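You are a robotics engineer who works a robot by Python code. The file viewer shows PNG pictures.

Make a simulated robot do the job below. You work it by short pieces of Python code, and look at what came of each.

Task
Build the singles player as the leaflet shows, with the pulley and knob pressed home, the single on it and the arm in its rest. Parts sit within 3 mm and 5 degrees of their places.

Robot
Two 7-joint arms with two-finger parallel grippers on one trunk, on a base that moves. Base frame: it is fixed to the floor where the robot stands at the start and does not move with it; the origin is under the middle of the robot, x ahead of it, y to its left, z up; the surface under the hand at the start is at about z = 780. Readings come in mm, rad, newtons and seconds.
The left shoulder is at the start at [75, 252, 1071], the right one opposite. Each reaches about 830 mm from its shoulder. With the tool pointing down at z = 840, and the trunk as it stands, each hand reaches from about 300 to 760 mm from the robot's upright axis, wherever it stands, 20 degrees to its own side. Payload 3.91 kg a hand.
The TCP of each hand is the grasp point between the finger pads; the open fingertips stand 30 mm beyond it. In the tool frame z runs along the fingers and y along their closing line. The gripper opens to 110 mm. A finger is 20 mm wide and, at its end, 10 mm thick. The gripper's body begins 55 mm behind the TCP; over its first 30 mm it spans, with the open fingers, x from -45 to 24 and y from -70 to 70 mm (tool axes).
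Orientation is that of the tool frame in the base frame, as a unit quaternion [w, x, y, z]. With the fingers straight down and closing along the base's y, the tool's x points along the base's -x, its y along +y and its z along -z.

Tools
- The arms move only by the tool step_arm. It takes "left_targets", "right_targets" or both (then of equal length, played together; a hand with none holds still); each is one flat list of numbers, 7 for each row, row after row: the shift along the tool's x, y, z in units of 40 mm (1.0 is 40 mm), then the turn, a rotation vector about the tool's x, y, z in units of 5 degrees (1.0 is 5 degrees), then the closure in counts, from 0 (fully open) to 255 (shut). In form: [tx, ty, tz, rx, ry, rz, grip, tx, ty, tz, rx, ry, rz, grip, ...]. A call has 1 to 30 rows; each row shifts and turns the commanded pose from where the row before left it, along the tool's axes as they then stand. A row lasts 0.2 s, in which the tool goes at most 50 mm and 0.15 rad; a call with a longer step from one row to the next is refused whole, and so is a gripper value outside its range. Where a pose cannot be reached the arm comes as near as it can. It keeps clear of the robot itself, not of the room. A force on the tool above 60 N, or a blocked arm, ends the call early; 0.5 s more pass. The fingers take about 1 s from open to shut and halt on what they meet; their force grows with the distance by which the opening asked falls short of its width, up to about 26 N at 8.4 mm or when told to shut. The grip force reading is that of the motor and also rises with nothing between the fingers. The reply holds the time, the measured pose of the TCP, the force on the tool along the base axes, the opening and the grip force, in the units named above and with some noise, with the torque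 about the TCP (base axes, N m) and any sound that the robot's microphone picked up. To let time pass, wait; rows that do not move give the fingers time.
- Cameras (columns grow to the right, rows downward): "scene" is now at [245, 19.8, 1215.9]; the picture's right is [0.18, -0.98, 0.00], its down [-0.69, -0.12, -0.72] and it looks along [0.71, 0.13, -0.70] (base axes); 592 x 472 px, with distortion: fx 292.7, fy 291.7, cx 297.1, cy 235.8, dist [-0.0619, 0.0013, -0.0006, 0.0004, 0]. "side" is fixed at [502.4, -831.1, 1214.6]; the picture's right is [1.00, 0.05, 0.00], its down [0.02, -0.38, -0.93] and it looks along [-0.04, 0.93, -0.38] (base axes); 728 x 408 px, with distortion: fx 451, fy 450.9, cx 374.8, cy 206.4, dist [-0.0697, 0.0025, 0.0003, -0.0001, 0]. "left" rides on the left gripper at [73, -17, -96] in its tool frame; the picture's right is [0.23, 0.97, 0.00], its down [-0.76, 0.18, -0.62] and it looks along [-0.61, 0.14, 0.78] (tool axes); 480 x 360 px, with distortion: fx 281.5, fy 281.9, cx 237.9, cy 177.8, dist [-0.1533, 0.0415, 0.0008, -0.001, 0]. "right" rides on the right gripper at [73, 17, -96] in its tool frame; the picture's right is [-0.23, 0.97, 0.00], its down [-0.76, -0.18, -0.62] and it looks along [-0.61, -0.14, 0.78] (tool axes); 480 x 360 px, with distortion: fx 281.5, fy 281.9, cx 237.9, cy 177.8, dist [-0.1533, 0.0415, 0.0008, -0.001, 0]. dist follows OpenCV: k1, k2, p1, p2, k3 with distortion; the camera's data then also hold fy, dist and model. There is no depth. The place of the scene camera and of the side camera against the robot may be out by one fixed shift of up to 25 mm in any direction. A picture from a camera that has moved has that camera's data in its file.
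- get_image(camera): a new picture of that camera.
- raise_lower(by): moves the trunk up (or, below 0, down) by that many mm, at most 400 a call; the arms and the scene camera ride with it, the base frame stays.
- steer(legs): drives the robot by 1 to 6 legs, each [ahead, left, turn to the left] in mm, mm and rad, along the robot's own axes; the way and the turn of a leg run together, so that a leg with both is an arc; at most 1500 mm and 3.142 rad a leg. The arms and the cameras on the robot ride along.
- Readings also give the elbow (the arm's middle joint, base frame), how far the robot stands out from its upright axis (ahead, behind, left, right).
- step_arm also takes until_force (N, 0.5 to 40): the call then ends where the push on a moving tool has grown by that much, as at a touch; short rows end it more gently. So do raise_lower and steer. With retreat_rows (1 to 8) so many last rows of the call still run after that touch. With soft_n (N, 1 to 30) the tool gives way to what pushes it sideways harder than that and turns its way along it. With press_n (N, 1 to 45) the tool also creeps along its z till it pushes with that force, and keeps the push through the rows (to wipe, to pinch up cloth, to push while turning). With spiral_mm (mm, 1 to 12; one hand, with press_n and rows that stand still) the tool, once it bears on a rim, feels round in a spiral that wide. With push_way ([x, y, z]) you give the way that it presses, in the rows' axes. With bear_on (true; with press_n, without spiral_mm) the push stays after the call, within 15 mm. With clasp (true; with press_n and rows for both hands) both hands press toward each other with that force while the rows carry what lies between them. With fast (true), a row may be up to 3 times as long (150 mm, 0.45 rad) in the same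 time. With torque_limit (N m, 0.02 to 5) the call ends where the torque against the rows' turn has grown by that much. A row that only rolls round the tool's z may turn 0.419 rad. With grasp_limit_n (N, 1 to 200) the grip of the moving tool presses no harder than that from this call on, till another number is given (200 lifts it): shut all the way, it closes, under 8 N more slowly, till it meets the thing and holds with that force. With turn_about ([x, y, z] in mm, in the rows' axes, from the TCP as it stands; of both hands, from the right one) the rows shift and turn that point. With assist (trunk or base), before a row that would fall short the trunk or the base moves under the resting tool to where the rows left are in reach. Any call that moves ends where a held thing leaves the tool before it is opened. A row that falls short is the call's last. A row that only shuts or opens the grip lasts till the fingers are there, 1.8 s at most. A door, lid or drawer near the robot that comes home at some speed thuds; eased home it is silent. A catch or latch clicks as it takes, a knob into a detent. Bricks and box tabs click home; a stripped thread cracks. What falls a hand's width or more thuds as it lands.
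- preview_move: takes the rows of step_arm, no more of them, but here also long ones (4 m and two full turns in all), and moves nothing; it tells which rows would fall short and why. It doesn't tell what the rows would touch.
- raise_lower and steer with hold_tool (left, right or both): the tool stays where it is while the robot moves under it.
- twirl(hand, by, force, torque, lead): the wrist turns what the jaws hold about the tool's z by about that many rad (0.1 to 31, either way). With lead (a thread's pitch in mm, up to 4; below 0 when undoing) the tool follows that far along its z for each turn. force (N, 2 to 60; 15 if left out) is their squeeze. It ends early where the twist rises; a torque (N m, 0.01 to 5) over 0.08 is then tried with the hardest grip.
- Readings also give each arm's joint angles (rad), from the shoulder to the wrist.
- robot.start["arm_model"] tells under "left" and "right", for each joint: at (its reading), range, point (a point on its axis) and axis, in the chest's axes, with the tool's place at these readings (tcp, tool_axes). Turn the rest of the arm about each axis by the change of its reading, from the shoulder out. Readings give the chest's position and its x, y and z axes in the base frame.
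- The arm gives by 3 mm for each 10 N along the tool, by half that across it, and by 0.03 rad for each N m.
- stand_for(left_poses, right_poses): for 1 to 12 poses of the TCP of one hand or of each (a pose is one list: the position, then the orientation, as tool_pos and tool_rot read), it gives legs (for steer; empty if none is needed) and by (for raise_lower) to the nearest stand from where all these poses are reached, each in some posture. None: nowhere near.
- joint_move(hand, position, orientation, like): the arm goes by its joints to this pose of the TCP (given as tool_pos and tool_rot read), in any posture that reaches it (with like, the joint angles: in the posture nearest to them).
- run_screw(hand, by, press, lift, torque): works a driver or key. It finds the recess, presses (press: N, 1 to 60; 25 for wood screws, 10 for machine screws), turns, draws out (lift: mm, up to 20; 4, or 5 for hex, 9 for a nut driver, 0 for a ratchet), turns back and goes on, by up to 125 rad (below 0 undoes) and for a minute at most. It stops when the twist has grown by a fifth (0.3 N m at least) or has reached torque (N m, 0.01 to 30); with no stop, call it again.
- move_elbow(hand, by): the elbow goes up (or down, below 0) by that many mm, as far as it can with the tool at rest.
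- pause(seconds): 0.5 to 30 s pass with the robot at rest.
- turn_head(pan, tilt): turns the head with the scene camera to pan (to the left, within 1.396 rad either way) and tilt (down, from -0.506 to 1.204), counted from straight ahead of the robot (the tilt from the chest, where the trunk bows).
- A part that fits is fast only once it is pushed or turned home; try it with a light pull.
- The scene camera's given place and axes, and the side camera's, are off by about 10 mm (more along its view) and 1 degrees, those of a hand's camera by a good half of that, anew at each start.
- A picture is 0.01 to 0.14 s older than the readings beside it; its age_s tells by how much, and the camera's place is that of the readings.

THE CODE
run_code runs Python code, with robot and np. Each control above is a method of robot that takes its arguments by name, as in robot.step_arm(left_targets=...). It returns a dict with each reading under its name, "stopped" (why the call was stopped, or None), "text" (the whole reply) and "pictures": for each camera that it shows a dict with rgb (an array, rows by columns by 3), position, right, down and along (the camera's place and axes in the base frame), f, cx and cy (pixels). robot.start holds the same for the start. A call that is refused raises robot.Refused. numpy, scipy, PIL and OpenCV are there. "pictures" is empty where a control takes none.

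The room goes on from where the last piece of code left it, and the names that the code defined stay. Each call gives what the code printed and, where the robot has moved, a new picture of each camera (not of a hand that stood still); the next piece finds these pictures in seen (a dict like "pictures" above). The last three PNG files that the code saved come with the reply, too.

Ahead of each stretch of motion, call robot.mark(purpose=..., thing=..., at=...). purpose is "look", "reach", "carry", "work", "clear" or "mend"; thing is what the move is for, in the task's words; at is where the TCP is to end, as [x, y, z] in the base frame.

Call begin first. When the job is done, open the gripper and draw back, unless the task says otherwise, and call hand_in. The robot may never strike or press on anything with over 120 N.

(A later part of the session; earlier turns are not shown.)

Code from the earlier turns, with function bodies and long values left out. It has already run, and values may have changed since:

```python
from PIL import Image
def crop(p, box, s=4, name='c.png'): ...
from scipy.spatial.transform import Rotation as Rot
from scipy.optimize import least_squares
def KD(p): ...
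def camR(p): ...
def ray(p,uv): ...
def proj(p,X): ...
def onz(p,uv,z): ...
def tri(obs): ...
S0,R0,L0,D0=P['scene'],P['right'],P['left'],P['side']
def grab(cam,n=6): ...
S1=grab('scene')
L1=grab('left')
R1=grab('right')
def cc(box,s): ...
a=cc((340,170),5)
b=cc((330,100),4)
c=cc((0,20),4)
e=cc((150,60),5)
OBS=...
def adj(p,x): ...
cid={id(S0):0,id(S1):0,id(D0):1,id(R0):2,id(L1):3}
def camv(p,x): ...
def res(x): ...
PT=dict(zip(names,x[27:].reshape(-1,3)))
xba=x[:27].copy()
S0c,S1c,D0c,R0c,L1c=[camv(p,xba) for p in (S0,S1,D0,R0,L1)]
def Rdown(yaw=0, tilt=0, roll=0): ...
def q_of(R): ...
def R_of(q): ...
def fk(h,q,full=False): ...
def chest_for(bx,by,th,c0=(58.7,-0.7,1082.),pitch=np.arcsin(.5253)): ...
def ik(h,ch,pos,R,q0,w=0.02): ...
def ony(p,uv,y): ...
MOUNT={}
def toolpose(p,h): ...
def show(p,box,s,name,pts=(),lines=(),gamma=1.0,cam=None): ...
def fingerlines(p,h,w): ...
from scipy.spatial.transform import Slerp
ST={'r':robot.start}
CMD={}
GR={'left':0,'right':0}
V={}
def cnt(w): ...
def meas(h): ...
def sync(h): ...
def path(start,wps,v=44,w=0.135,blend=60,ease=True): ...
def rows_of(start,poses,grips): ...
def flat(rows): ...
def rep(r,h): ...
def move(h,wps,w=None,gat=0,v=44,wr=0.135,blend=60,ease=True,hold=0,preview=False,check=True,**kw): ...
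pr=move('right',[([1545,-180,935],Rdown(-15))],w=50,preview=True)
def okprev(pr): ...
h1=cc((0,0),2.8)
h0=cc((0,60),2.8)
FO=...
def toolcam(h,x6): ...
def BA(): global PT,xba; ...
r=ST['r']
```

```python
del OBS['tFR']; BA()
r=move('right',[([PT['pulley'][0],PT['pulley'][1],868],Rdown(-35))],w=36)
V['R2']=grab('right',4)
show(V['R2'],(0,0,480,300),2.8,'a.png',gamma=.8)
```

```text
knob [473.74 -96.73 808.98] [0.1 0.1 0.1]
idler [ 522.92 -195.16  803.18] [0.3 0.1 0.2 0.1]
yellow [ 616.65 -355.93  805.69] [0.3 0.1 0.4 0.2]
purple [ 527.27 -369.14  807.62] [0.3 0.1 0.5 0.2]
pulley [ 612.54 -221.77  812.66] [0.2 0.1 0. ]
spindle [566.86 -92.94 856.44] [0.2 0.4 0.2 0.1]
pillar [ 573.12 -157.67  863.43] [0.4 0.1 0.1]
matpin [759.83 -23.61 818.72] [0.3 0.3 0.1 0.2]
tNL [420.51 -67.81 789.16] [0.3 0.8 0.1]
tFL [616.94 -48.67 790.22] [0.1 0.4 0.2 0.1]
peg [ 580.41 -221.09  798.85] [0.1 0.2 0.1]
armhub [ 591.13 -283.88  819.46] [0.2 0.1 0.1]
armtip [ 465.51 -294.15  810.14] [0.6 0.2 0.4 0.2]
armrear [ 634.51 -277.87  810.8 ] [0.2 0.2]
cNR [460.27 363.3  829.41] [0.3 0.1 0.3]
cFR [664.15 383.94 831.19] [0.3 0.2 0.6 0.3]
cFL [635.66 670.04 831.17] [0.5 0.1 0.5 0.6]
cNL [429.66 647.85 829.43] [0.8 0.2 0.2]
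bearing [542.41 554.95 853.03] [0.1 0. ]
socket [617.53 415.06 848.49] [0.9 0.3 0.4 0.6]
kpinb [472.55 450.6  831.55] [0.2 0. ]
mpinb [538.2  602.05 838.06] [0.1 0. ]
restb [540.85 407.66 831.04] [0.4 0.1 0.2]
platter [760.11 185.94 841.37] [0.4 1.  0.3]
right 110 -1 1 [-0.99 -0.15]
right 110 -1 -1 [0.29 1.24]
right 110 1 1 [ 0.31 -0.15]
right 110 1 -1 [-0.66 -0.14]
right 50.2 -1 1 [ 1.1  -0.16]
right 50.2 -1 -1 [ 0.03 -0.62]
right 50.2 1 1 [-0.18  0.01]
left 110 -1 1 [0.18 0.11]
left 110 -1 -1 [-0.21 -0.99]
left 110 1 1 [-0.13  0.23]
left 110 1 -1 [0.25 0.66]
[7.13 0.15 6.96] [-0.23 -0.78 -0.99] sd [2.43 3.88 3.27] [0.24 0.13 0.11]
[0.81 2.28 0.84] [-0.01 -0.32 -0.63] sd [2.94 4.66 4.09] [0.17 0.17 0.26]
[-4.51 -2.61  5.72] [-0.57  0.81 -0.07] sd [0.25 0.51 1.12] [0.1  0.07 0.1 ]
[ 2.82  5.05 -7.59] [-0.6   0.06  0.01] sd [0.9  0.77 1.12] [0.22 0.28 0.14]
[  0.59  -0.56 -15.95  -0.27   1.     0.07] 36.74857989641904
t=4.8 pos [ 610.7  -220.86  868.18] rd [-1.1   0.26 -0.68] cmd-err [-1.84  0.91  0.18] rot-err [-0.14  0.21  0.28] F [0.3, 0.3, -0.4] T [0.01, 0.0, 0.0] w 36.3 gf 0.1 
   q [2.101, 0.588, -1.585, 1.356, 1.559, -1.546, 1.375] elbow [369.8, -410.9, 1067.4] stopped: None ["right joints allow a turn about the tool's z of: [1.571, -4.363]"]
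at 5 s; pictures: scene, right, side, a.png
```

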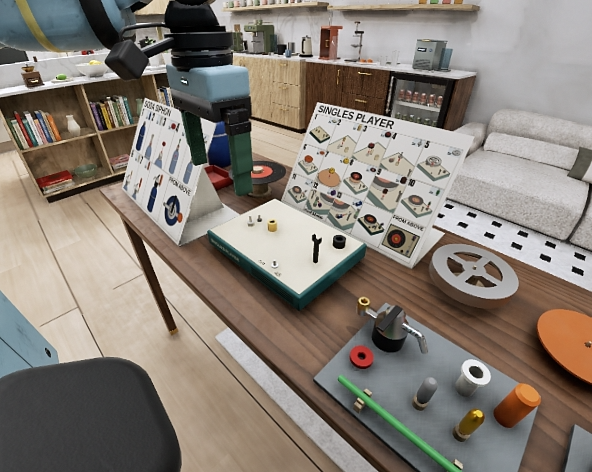

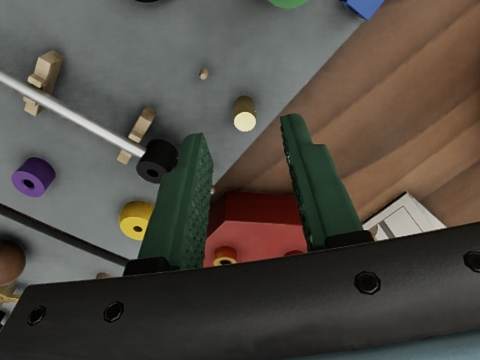

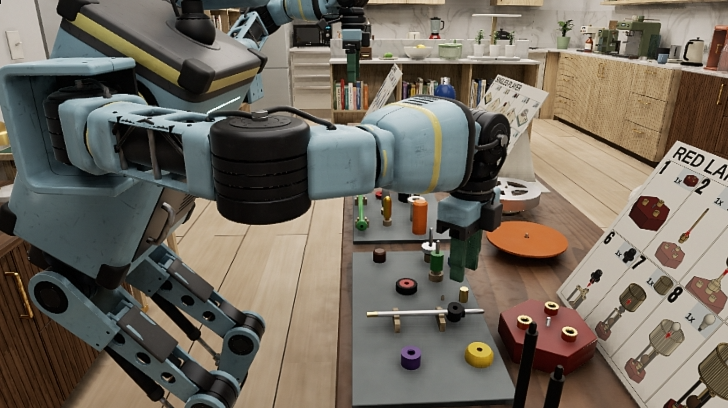

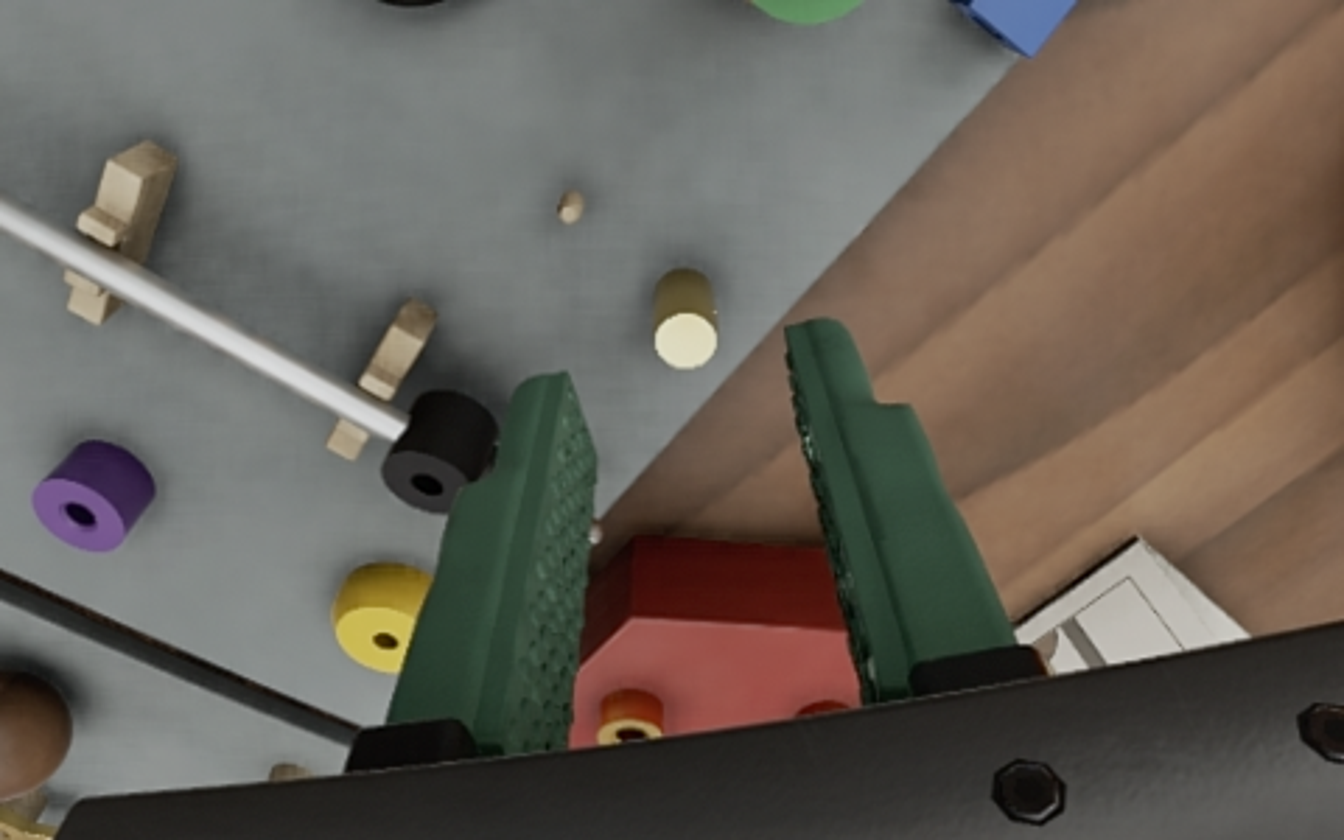

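```python
cid[id(V['R2'])]=2
for n,uv in dict(pulley=(686,340),peg=(569,213),purple=(80,514),yellow=(385,640),armhub=(425,484)).items():
    print(n,proj(camv(V['R2'],xba),PT[n])-h1(*uv))
    OBS[n].append((V['R2'],h1(*uv)))
FO+=[('right',36.2,-1,1,h1(567,371)),('right',36.2,-1,-1,h1(597,462)),('right',36.2,1,1,h1(783,326))]
OBS['leafc']=[(V['R2'],h1(1138,537)),(V['R1'],h1(888,620)),(R0,c(714,838))]
OBS['lampc']=[(V['R2'],h1(632,617)),(S0,a(838,432)),(D0,b(742,985))]
BA()
def C(p,h='right'): return adj(p,xba[12:18] if h=='right' else xba[18:24])
def circ(c,r,n=40,R=np.eye(3)):
    t=np.linspace(0,2*np.pi,n+1); return np.array(c,float)+(np.c_[r*np.cos(t),r*np.sin(t),0*t])@R.T
pc=PT['pulley']
show(V['R2'],(190,55,290,145),10,'a.png',cam=C(V['R2']),lines=[circ(pc,6.5),circ(pc-[0,0,22],6.5)],gamma=.8)
```

```text
pulley [ 0.79 -0.57]
peg [ 1.84 -0.84]
purple [0.52 0.04]
yellow [ 0.85 -0.11]
armhub [ 1.56 -1.22]
knob [473.02 -96.72 809.58] [0.2 0.1 0.1]
idler [ 522.21 -194.89  804.01] [0.3 0.1 0.2 0.1]
yellow [ 615.59 -355.6   806.85] [0.3 0.6 0.5 0.4 0.1]
purple [ 526.36 -369.01  808.41] [0.4 0.3 0.6 0.4 0.1]
pulley [ 611.88 -221.63  813.75] [0.3 0.2 0.3 0.2]
spindle [566.07 -92.72 857.69] [0.4 0.5 0.1 0.1]
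pillar [ 572.28 -157.27  864.72] [0.3 0.1 0.1]
matpin [758.68 -23.7  819.98] [0.7 0.4 0.2 0.2]
tNL [419.85 -67.8  789.39] [0.1 0.8 0.1]
tFL [616.15 -48.56 791.38] [0.3 0.4 0.3 0.2]
peg [ 579.48 -221.23  800.14] [0.4 0.1 0.7 0.4]
armhub [ 590.23 -284.22  820.91] [0.7 0.4 0.3 0.2]
armtip [ 464.69 -294.16  810.65] [1.1 0.2 0.4 0.3]
armrear [ 633.56 -277.86  812.22] [0.7 0.6]
cNR [459.8  362.77 830.11] [0.2 0.  0.1]
cFR [663.57 382.98 831.97] [0.4 0.2 0.5 0.3]
cFL [635.95 669.17 831.13] [0.4 0.1 0.7 0.7]
cNL [429.92 647.73 828.96] [0.6 0.2 0.3]
bearing [542.47 554.36 853.14] [0.1 0. ]
socket [617.09 414.21 849.19] [0.8 0.3 0.4 0.8]
kpinb [472.   449.95 832.65] [0.1 0. ]
mpinb [538.49 601.6  837.86] [0.1 0. ]
restb [540.43 406.96 831.66] [0.4 0.1 0.2]
platter [758.82 185.39 842.74] [0.7 1.4 0.4]
leafc [ 773.93 -183.6   784.99] [0.3 0.5 1.2]
lampc [ 678.08 -315.76  785.16] [0.4 4.7 2.5]
right 110 -1 1 [-0.82 -0.03]
right 110 -1 -1 [0.55 1.51]
right 110 1 1 [-0.25 -0.03]
right 110 1 -1 [-1.14  0.17]
right 50.2 -1 1 [0.81 0.03]
right 50.2 -1 -1 [-0.15 -0.28]
right 50.2 1 1 [-0.28  0.09]
left 110 -1 1 [0.13 0.04]
left 110 -1 -1 [-0.19 -0.79]
left 110 1 1 [-0.05  0.03]
left 110 1 -1 [0.25 0.74]
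right 36.2 -1 1 [ 0.04 -0.01]
right 36.2 -1 -1 [ 0.28 -0.92]
right 36.2 1 1 [1.22 0.06]
[ 6.54 -1.19  8.05] [-0.53 -0.65 -0.88] sd [2.34 3.84 3.25] [0.23 0.12 0.1 ]
[-2.45  1.71  0.18] [-0.17 -0.15 -0.98] sd [2.82 4.47 3.72] [0.16 0.16 0.25]
[-4.36 -2.58  4.63] [-0.55  0.76 -0.05] sd [0.21 0.48 0.94] [0.08 0.05 0.09]
[ 3.26  5.21 -8.24] [-0.57 -0.08  0.02] sd [0.9  0.76 0.94] [0.21 0.28 0.14]
[  0.25   0.03 -13.68  -0.14   1.25   0.11] 100.91657044283853
at 5 s; pictures: a.png
```

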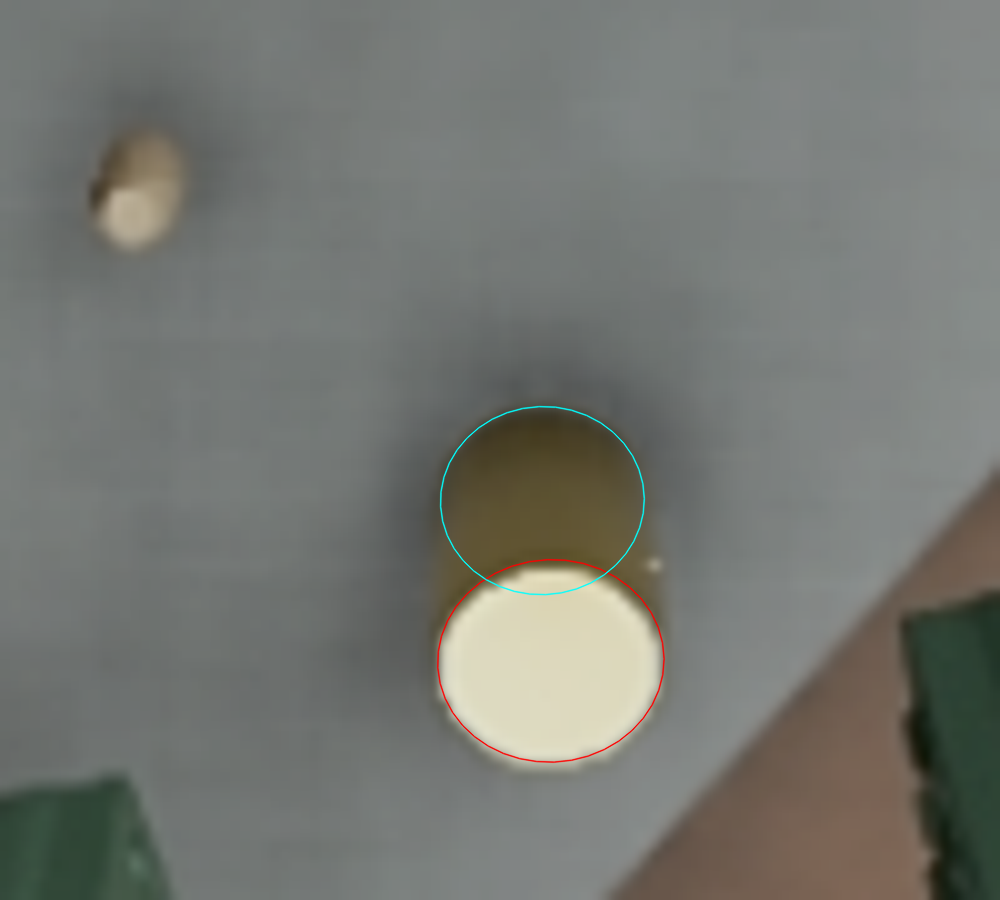

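```python
import io,contextlib
del OBS['lampc']
with contextlib.redirect_stdout(io.StringIO()) as so: BA()
print('\n'.join(so.getvalue().split('\n')[-6:])); print(PT['pulley'],PT['tFL'],PT['leafc'])
def comp(h,pos,R=None):
    tp,tR=meas(h); return (np.array(pos,float)+CMD[h][0]-tp, None if R is None else R*tR.inv()*CMD[h][1])
def grip(h,w,n=1,**kw):
    GR[h]=cnt(w); r=robot.step_arm(**{h+'_targets':[0,0,0,0,0,0,GR[h]]*n},**kw); rep(r,h); return r
pc=PT['pulley']
r=move('right',[comp('right',[pc[0],pc[1],826],Rdown(-35))],v=20)
V['R3']=grab('right',3)
r=grip('right',0)
V['R4']=grab('right',3)
show(V['R3'],(170,70,320,200),7,'a.png',cam=C(V['R3']),lines=[circ(pc,6.75),circ(pc-[0,0,22],6.75)],gamma=.8)
show(V['R4'],(170,70,320,200),7,'b.png',cam=C(V['R4']),lines=[circ(pc,6.75),circ(pc-[0,0,22],6.75)],gamma=.8)
```

```text
[6.94 0.37 6.49] [-0.18 -0.74 -0.97] sd [2.4  3.86 3.26] [0.23 0.12 0.11]
[-0.13  2.07  0.94] [ 0.01 -0.28 -0.63] sd [2.85 4.51 3.73] [0.16 0.16 0.25]
[-4.38 -2.67  4.79] [-0.58  0.77 -0.01] sd [0.21 0.48 0.94] [0.08 0.05 0.09]
[ 2.95  4.96 -8.22] [-0.67  0.02  0.02] sd [0.9  0.76 0.94] [0.21 0.28 0.14]
[  0.38  -0.22 -15.52  -0.15   1.21   0.09] 54.14269745016344

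[ 611.98 -221.68  813.63] [616.36 -48.6  791.36] [ 774.32 -183.77  784.79]
t=6.1 pos [ 612.36 -222.04  825.15] rd [ 0.24  1.64 -0.65] cmd-err [-1.47  0.55 -0.67] rot-err [ 0.04 -0.01  0.11] F [0.0, -0.4, -0.8] T [0.0, -0.04, 0.0] w 36.3 gf 0.0 
   q [2.026, 0.583, -1.593, 1.333, 1.508, -1.475, 1.372] elbow [365.9, -408.1, 1046.4] stopped: None ["right joints allow a turn about the tool's z of: [1.571, -4.363]"]
t=6.6 pos [ 612.37 -221.93  824.95] rd [ 0.23  1.63 -0.65] cmd-err [-1.45  0.66 -0.87] rot-err [ 0.04 -0.01  0.11] F [0.7, -0.2, -0.9] T [0.0, 0.03, 0.0] w 13.1 gf 25.9 
   q [2.026, 0.583, -1.592, 1.335, 1.508, -1.473, 1.372] elbow [365.9, -408.1, 1046.4] stopped: None ["right joints allow a turn about the tool's z of: [1.571, -4.363]"]
at 7 s; pictures: scene, right, side, a.png, b.png
```

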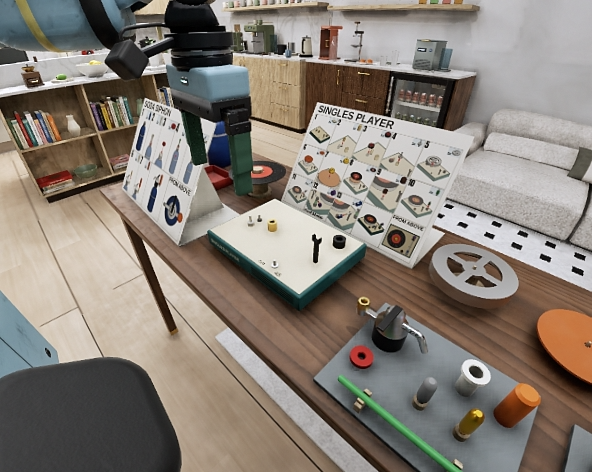

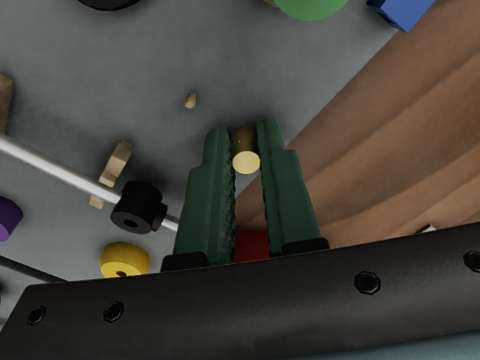

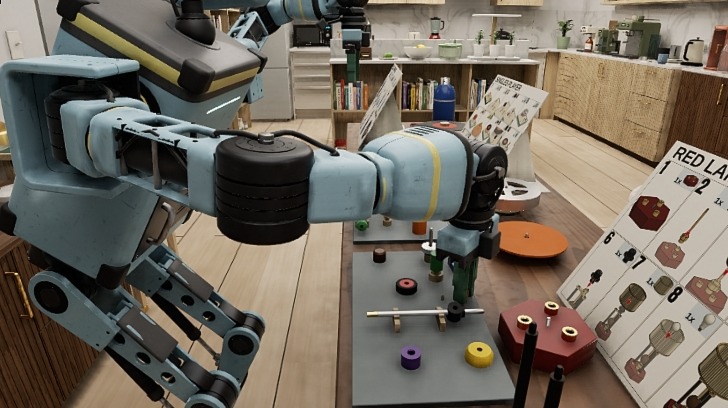

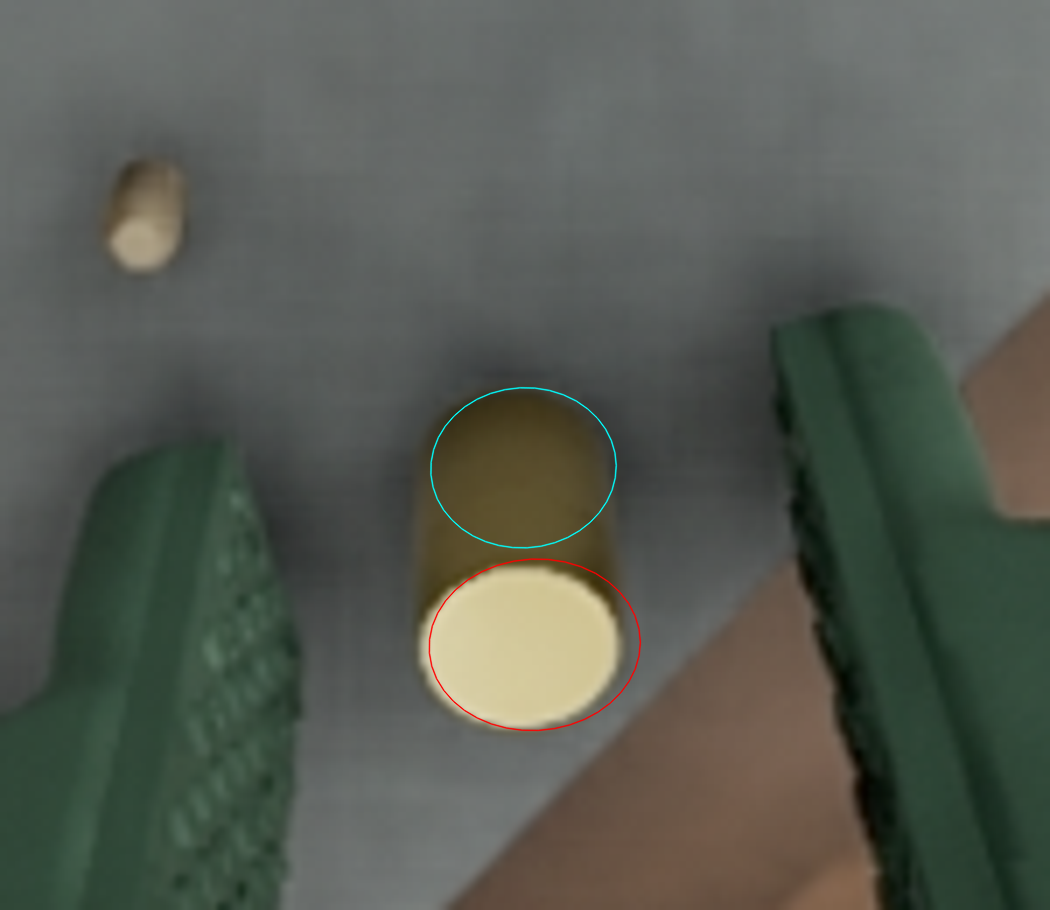

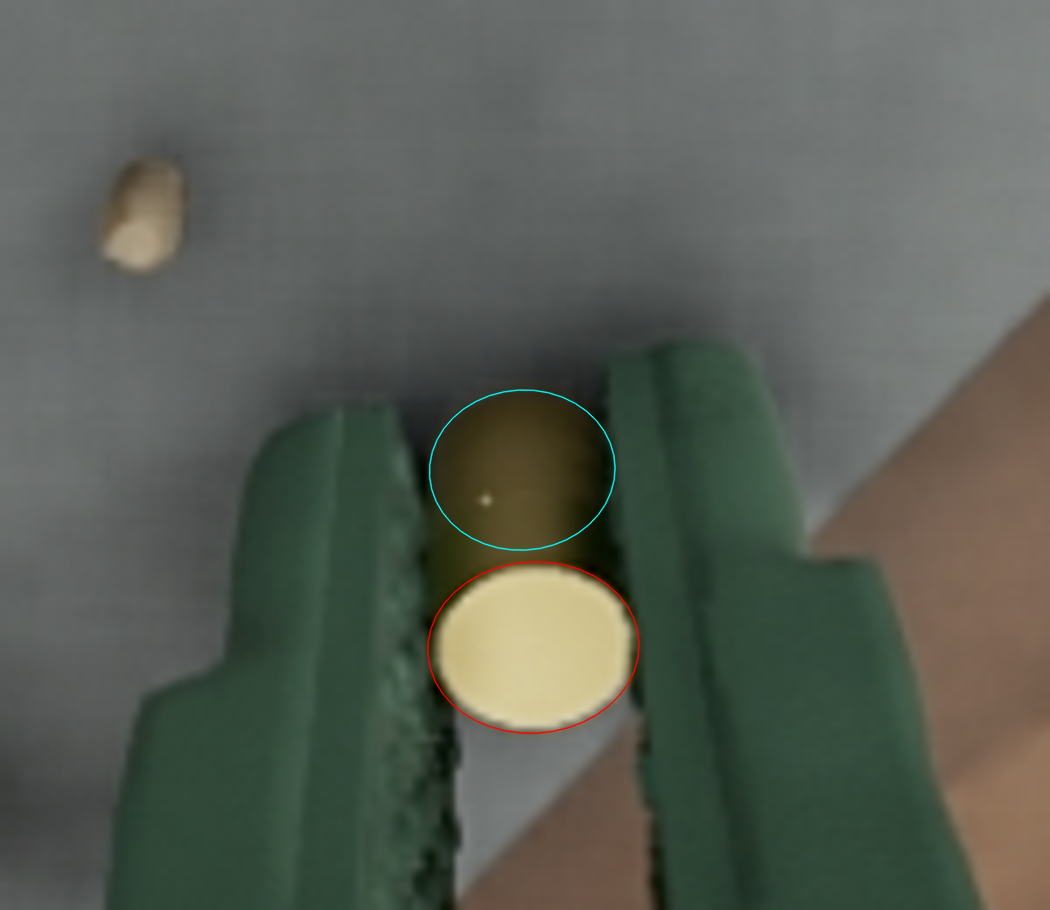

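```python
print('rug',onz(S0c,(350,412),0),onz(S0c,(78,375),0),'legs',onz(S0c,(545,460),0),onz(S0c,(22,399),0))
robot.mark(purpose='carry',thing='pulley',at=[538,602,875])
r=move('right',[([612,-222,925],None),([467,51,975],Rdown(-10))],blend=60)
def drive(x,y,th,**kw):
    bx,by,bt=ST['r']['robot x, y, heading']; dt=th-bt
    d=Rot.from_euler('z',-bt).apply([x-bx,y-by,0])[:2]
    if abs(dt)>1e-3:
        Vm=np.array([[np.sin(dt),-(1-np.cos(dt))],[1-np.cos(dt),np.sin(dt)]])/dt; d=np.linalg.solve(Vm,d)
    else: dt=0.
    r=robot.steer(legs=[[float(d[0]),float(d[1]),float(dt)]],**kw); ST['r']=r; sync('left'); sync('right')
    print('base',r['robot x, y, heading'],r['stopped'],'L',CMD['left'][0]); rep(r,'right'); return r
r=drive(100,335,0.25)
V['R5']=grab('right',4); V['S2']=grab('scene',6)
show(V['R5'],(0,0,480,300),2.8,'a.png',gamma=.9)
```

```text
rug [ 563.14 -121.53    0.  ] [465.69 962.81   0.  ] legs [ 509.75 -808.55    0.  ] [ 324.18 1128.37    0.  ]
t=9.4 pos [464.59  53.03 975.98] rd [-1.09  0.67  0.02] cmd-err [-2.41  2.03  0.98] rot-err [-0.22 -0.12  0.18] F [1.0, 0.6, 0.2] T [0.01, -0.02, 0.03] w 13.0 gf 26.0 
   q [2.283, 0.073, -1.484, 1.529, 1.726, -1.679, 1.646] elbow [404.2, -245.0, 1127.5] stopped: None ["right joints allow a turn about the tool's z of: [1.396, -4.538]"]
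base [101.3, 330.1, 0.248] None L [ 366.53  842.44 1084.78]
t=12.9 pos [540.81 495.21 975.38] rd [-0.71 -0.51 -0.88] cmd-err [0. 0. 0.] rot-err [0. 0. 0.] F [-0.2, -0.6, 0.2] T [0.07, 0.0, 0.02] w 13.0 gf 26.2 
   q [2.283, 0.073, -1.484, 1.529, 1.726, -1.679, 1.646] elbow [555.9, 189.9, 1129.1] stopped: None []
at 13 s; pictures: scene, right, left, side, a.png
```

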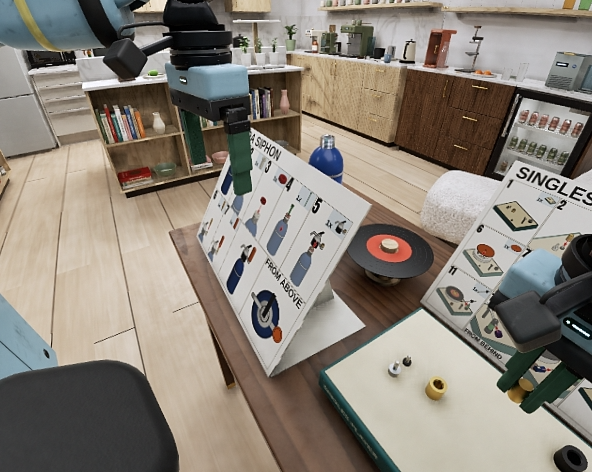

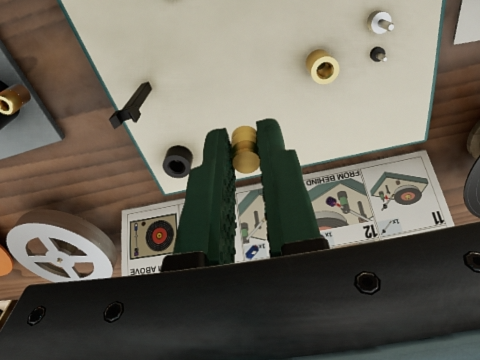

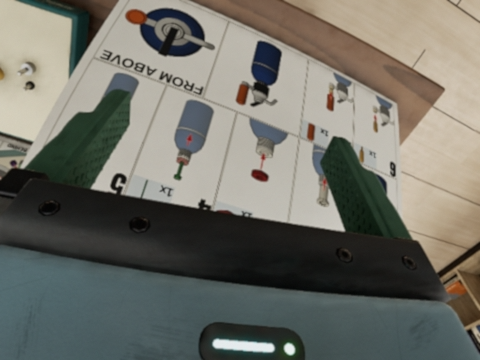

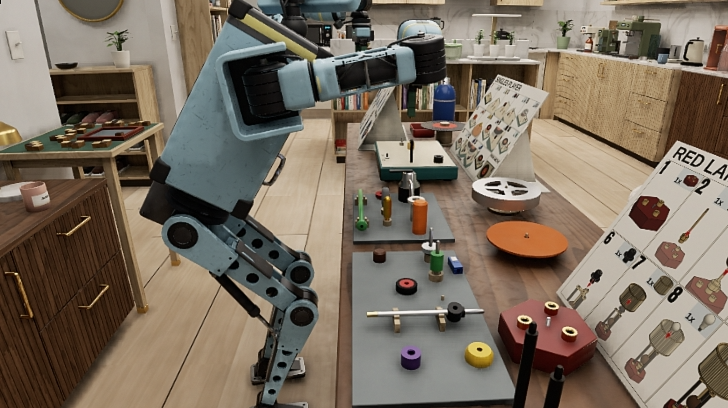

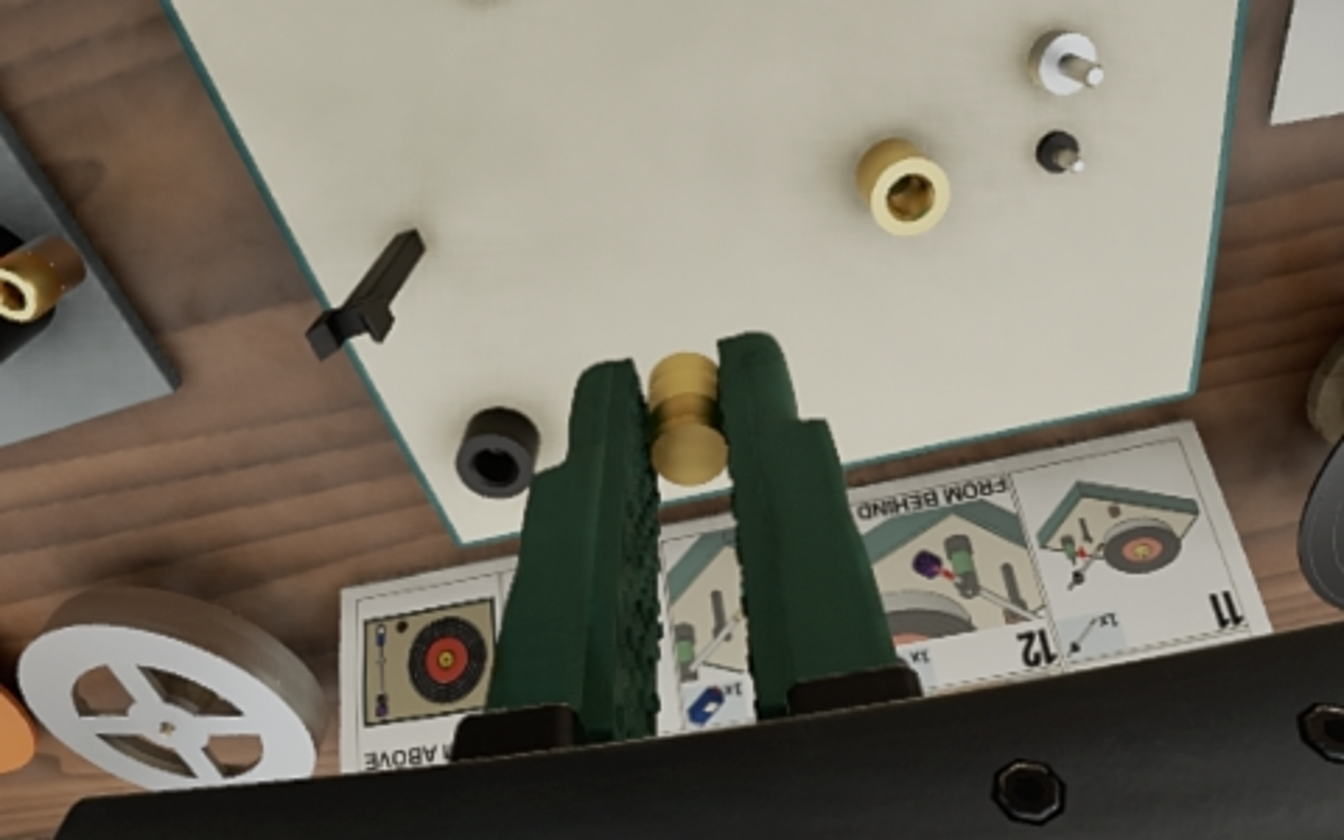

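```python
from scipy.ndimage import map_coordinates
def SC(p):
    q=adj(p,xba[0:6]); q['position']=q['position']+xba[24:27]; return q
def edgepts(p,cam,X,rng=2.0,sign=0,closed=False,minmag=4,wts=None):
    uv=proj(cam,X); t=np.gradient(uv,axis=0); t/=np.linalg.norm(t,axis=1)[:,None]; nrm=np.c_[t[:,1],-t[:,0]]
    img=p['rgb'].astype(float); s=np.arange(-rng-.5,rng+.51,.1)
    U=uv[:,None,:]+s[None,:,None]*nrm[:,None,:]
    I=np.stack([map_coordinates(img[...,k],[U[...,1],U[...,0]],order=3,mode='nearest') for k in range(3)],-1)
    G=I[:,10:]-I[:,:-10]; s2=s[5:-5]
    if wts is not None: M=np.abs(G@np.array(wts,float))
    else: M=np.linalg.norm(G,axis=2) if sign==0 else sign*G.sum(2)
    j=M.argmax(1); mag=M.max(1); H,W=img.shape[:2]
    ok=(j>0)&(j<len(s2)-1)&(mag>minmag)&(uv[:,0]>2)&(uv[:,0]<W-3)&(uv[:,1]>2)&(uv[:,1]<H-3)
    return uv+s2[j][:,None]*nrm,nrm,ok
def arcpts(c,r,ang,R=np.eye(3)): return np.array(c,float)+np.c_[r*np.cos(ang),r*np.sin(ang),0*ang]@R.T
def fitcirc(views,c,r,free='xyr',arc=(0,360),rng=2.0,n=60,R=np.eye(3),wts=None,pr=True):
    # views: list of (picture, camera); arc in degrees counted from the side that faces the camera
    x=np.r_[c,r].astype(float); idx=['xyzr'.index(k) for k in free]
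    for it in range(4):
        E=[]
        for vw in views:
            p,cam=vw[:2]; ar=vw[2] if len(vw)>2 else arc
            dd=R.T@(cam['position']-x[:3]); ang=np.arctan2(dd[1],dd[0])+np.radians(np.linspace(ar[0],ar[1],n))
            E.append((cam,ang)+edgepts(p,cam,arcpts(x[:3],x[3],ang,R),rng if it<2 else min(rng,1.3),wts=wts))
        def f(y):
            z=x.copy(); z[idx]=y
            return np.concatenate([((proj(cam,arcpts(z[:3],z[3],ang,R))-e_)*nr).sum(1)[ok] for cam,ang,e_,nr,ok in E])
        s=least_squares(f,x[idx],loss='cauchy',f_scale=.3); x[idx]=s.x
    if pr: print('circle',x,'n',len(s.fun),'med',np.round(np.median(np.abs(s.fun)),2))
    return x
c5=C(V['R5']); s2=SC(V['S2']); l1=C(L1,'left'); D0c=camv(D0,xba); S1c=SC(S1); S0c=SC(S0)
print('bearing',tri([(c5,h1(910,196)),(l1,e(699,563))]),proj(s2,PT['bearing']))
print('socket',tri([(c5,h1(494,466)),(l1,e(212,652))]))
print('cFL',tri([(c5,h1(1188,391)),(l1,e(893,775))]))
print('cFR',tri([(c5,h1(461,541)),(l1,e(114,702))]))
print('siphon leaf bottom',tri([(s2,(269,377)),(l1,h0(1147,34))]),'top',tri([(s2,(371,204)),(D0c,(402,71))]))
crop(V['S2'],(370,335,470,415),10,'a.png'); crop(V['R5'],(295,0,415,95),10,'b.png')
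Image.fromarray(V['R5']['rgb']).crop((110,140,460,285)).rotate(180).resize((1400,580),Image.LANCZOS).save('c.png')
```

```text
bearing (array([544.86, 558.34, 849.52]), [array([-2.3,  1. ]), array([ 1.3, -0. ])]) [438.85 383.63]
socket (array([626.87, 415.02, 837.14]), [array([-0.2,  0.8]), array([ 0.3, -0.4])])
cFL (array([624.  , 661.63, 845.81]), [array([-1.1, -0.4]), array([0.5, 0.4])])
cFR (array([675.91, 382.57, 819.21]), [array([-0.2,  0.9]), array([ 0.3, -0.5])])
siphon leaf bottom (array([361.74, 685.51, 803.69]), [array([ 0.2, -0.1]), array([ 0.1, -0.3])]) top (array([ 507.44,  697.47, 1052.26]), [array([ 1.5, -2.3]), array([-0.6,  0.8])])
at 13 s; pictures: a.png, b.png, c.png
```

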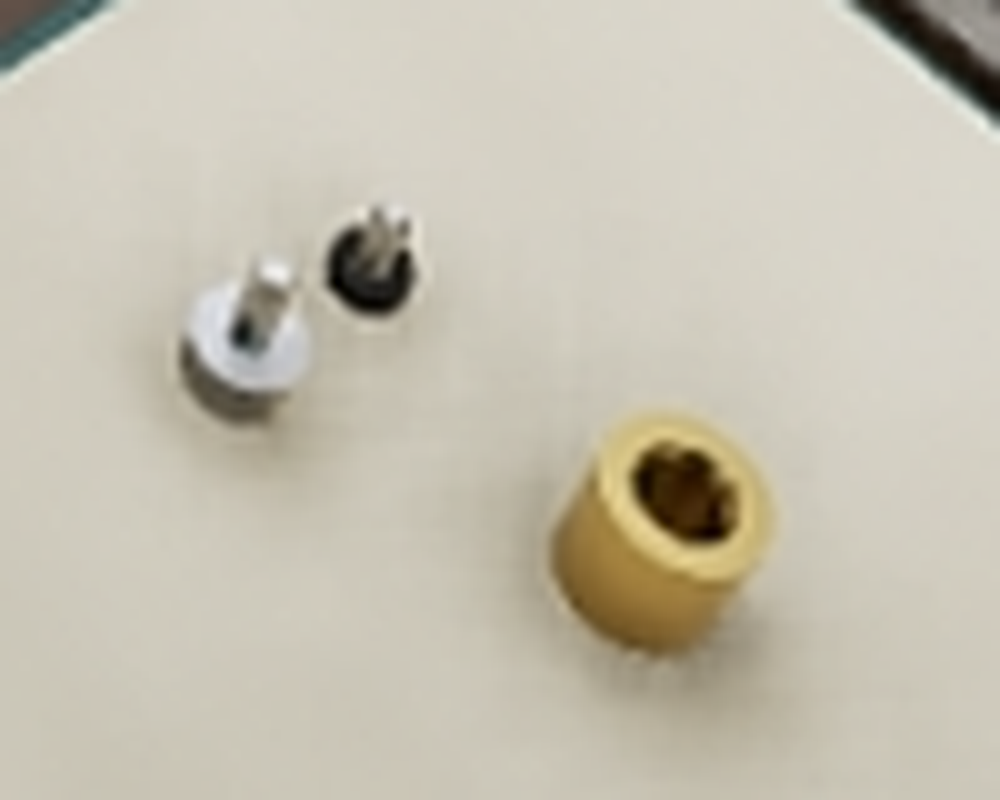

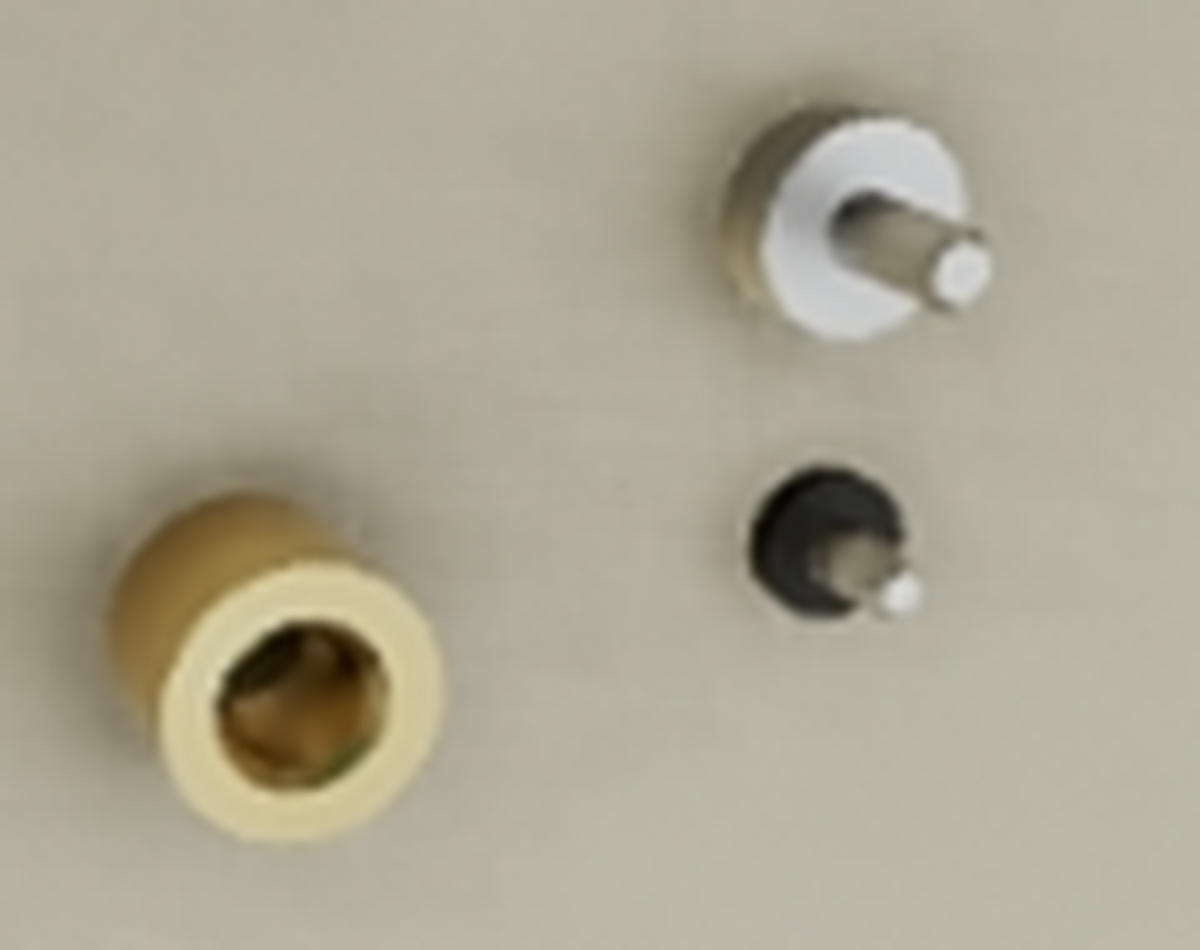

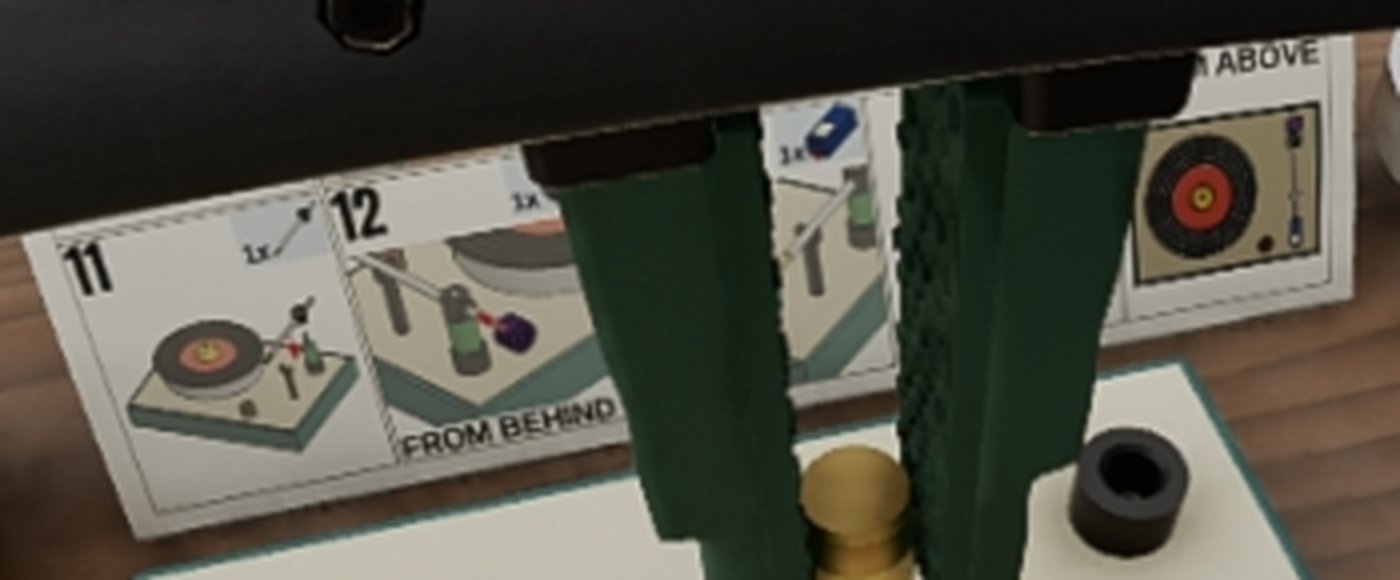

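```python
k=cc((295,0),10)
mp=onz(c5,k(832,545),833); print(mp,onz(c5,k(898,592),847))
tcR=toolcam('right',xba[12:18])
xt=fitcirc([(V['R4'],tcR)],[0,0,12],6.4)
xb=fitcirc([(V['R5'],tcR)],[0,0,34],6.5,free='xy',arc=(-80,80))
r=move('right',[([mp[0],mp[1]-10,945],None),([mp[0],mp[1],905],Rdown(20))],blend=40)
V['R6']=grab('right',4); V['S3']=grab('scene',4)
show(V['R6'],(170,20,320,190),6,'a.png')
```

```text
[541.74 609.93 833.  ] [541.49 609.39 847.  ]
circle [-0.07 -0.02 12.    6.32] n 60 med 0.1
circle [ 0.33 -0.13 34.    6.5 ] n 58 med 0.18
Traceback (most recent call last):
  File "code17", line 7, in <module>
    r=move('right',[([mp[0],mp[1]-10,945],None),([mp[0],mp[1],905],Rdown(20))],blend=40)
  File "code9", line 52, in move
    if not okprev(pr): raise RuntimeError('preview: '+pr['text'])
                       ^^^^^^^^^^^^^^^^^^^^^^^^^^^^^^^^^^^^^^^^^^
RuntimeError: preview: right hand would fall short: row 4, 5 (row 4: the arm would meet the robot's body; short by 10.0 mm and 0.017 rad; no clear posture reaches the last pose from here; it does with the base 100.0 mm ahead and 0.0 to the left; it does with the tool turned by [0.105, 0.244, 0.0] rad about the base axes; with assist the robot looks for a place from which the rows are in reach)
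at 13 s; pictures: scene, side
```

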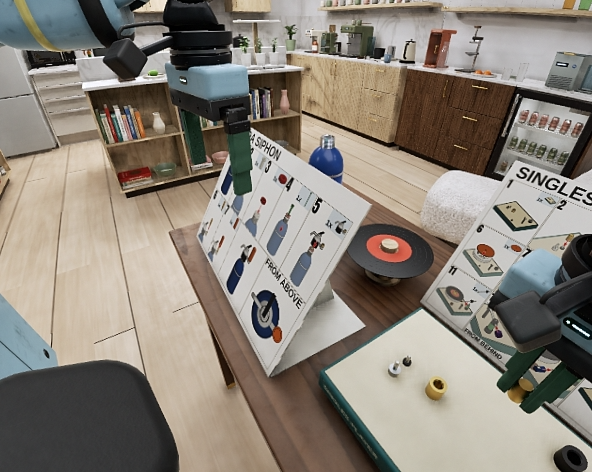

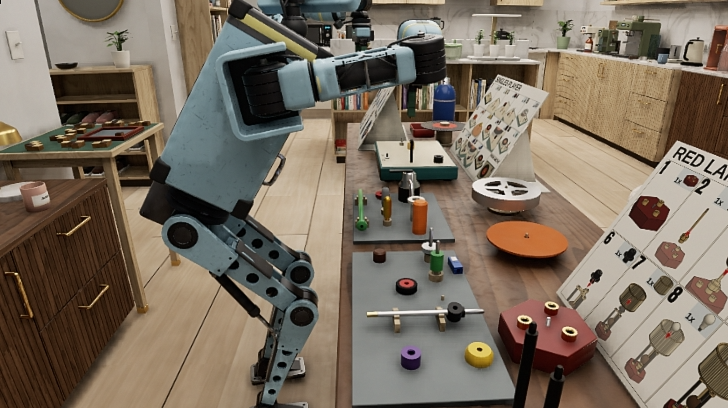

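```python
def chest(): r=ST['r']; return np.array(r['chest position']),np.array(r['chest axes']).T
for p in ([542,590,905],[542,598,905],[516,580,905],[516,595,905],[516,605,905],[542,590,960]):
    print(p,ik('right',chest(),p,Rdown(20),np.array(ST['r']['right_joint angles']))[0],end=' ')
    print(robot.preview_move(right_targets=flat(rows_of(CMD['right'],[(np.array(p,float),Rdown(20))],[255])))['text'][:110])
r=drive(101.3,330.1,0.40)
V['R6']=grab('right',4)
r=move('right',[([mp[0]-3,mp[1]-5,940],None),([mp[0],mp[1],905],Rdown(20))],blend=40)
V['R7']=grab('right',4); V['S3']=grab('scene',4)
show(V['R7'],(170,20,320,190),6,'a.png'); show(V['R6'],(0,0,480,300),2.8,'b.png')
```

```text
[542, 590, 905] [ 2.18 -0.23 -1.57  1.13  1.62 -1.58  1.25] every row is in reach
[542, 598, 905] [ 2.18 -0.26 -1.57  1.08  1.62 -1.58  1.23] every row is in reach
[516, 580, 905] [ 2.18 -0.19 -1.57  1.27  1.63 -1.58  1.35] every row is in reach
[516, 595, 905] [ 2.18 -0.24 -1.57  1.19  1.63 -1.58  1.32] every row is in reach
[516, 605, 905] [ 2.18 -0.28 -1.57  1.13  1.63 -1.58  1.3 ] right hand would fall short: row 1 (row 1: the arm would meet the robot's body; short by 11.0 mm and 0.017 rad
[542, 590, 960] [ 2.3  -0.23 -1.56  1.09  1.74 -1.62  1.23] right hand would fall short: row 1 (row 1: the arm would meet the robot's body; short by 5.0 mm and 0.017 rad;
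base [107.1, 329.1, 0.388] None L [ 288.47  876.49 1084.52]
t=14.1 pos [512.34 557.62 973.76] rd [0.36 0.88 0.94] cmd-err [0. 0. 0.] rot-err [0. 0. 0.] F [-0.3, 0.1, -0.7] T [0.02, -0.02, -0.03] w 13.0 gf 26.4 
   q [2.283, 0.073, -1.484, 1.529, 1.726, -1.679, 1.646] elbow [569.7, 259.6, 1126.8] stopped: None []
t=15.2 pos [542.25 609.13 904.09] rd [-1.45  0.07  0.61] cmd-err [ 0.51 -0.8  -0.91] rot-err [-0.18  0.01 -0.06] F [0.2, 0.7, 0.1] T [0.02, -0.01, 0.01] w 13.0 gf 26.0 
   q [2.164, -0.068, -1.555, 1.248, 1.607, -1.599, 1.361] elbow [555.0, 300.8, 1088.5] stopped: None ["right joints allow a turn about the tool's z of: [1.571, -4.363]"]
at 15 s; pictures: scene, right, left, side, a.png, b.png
```

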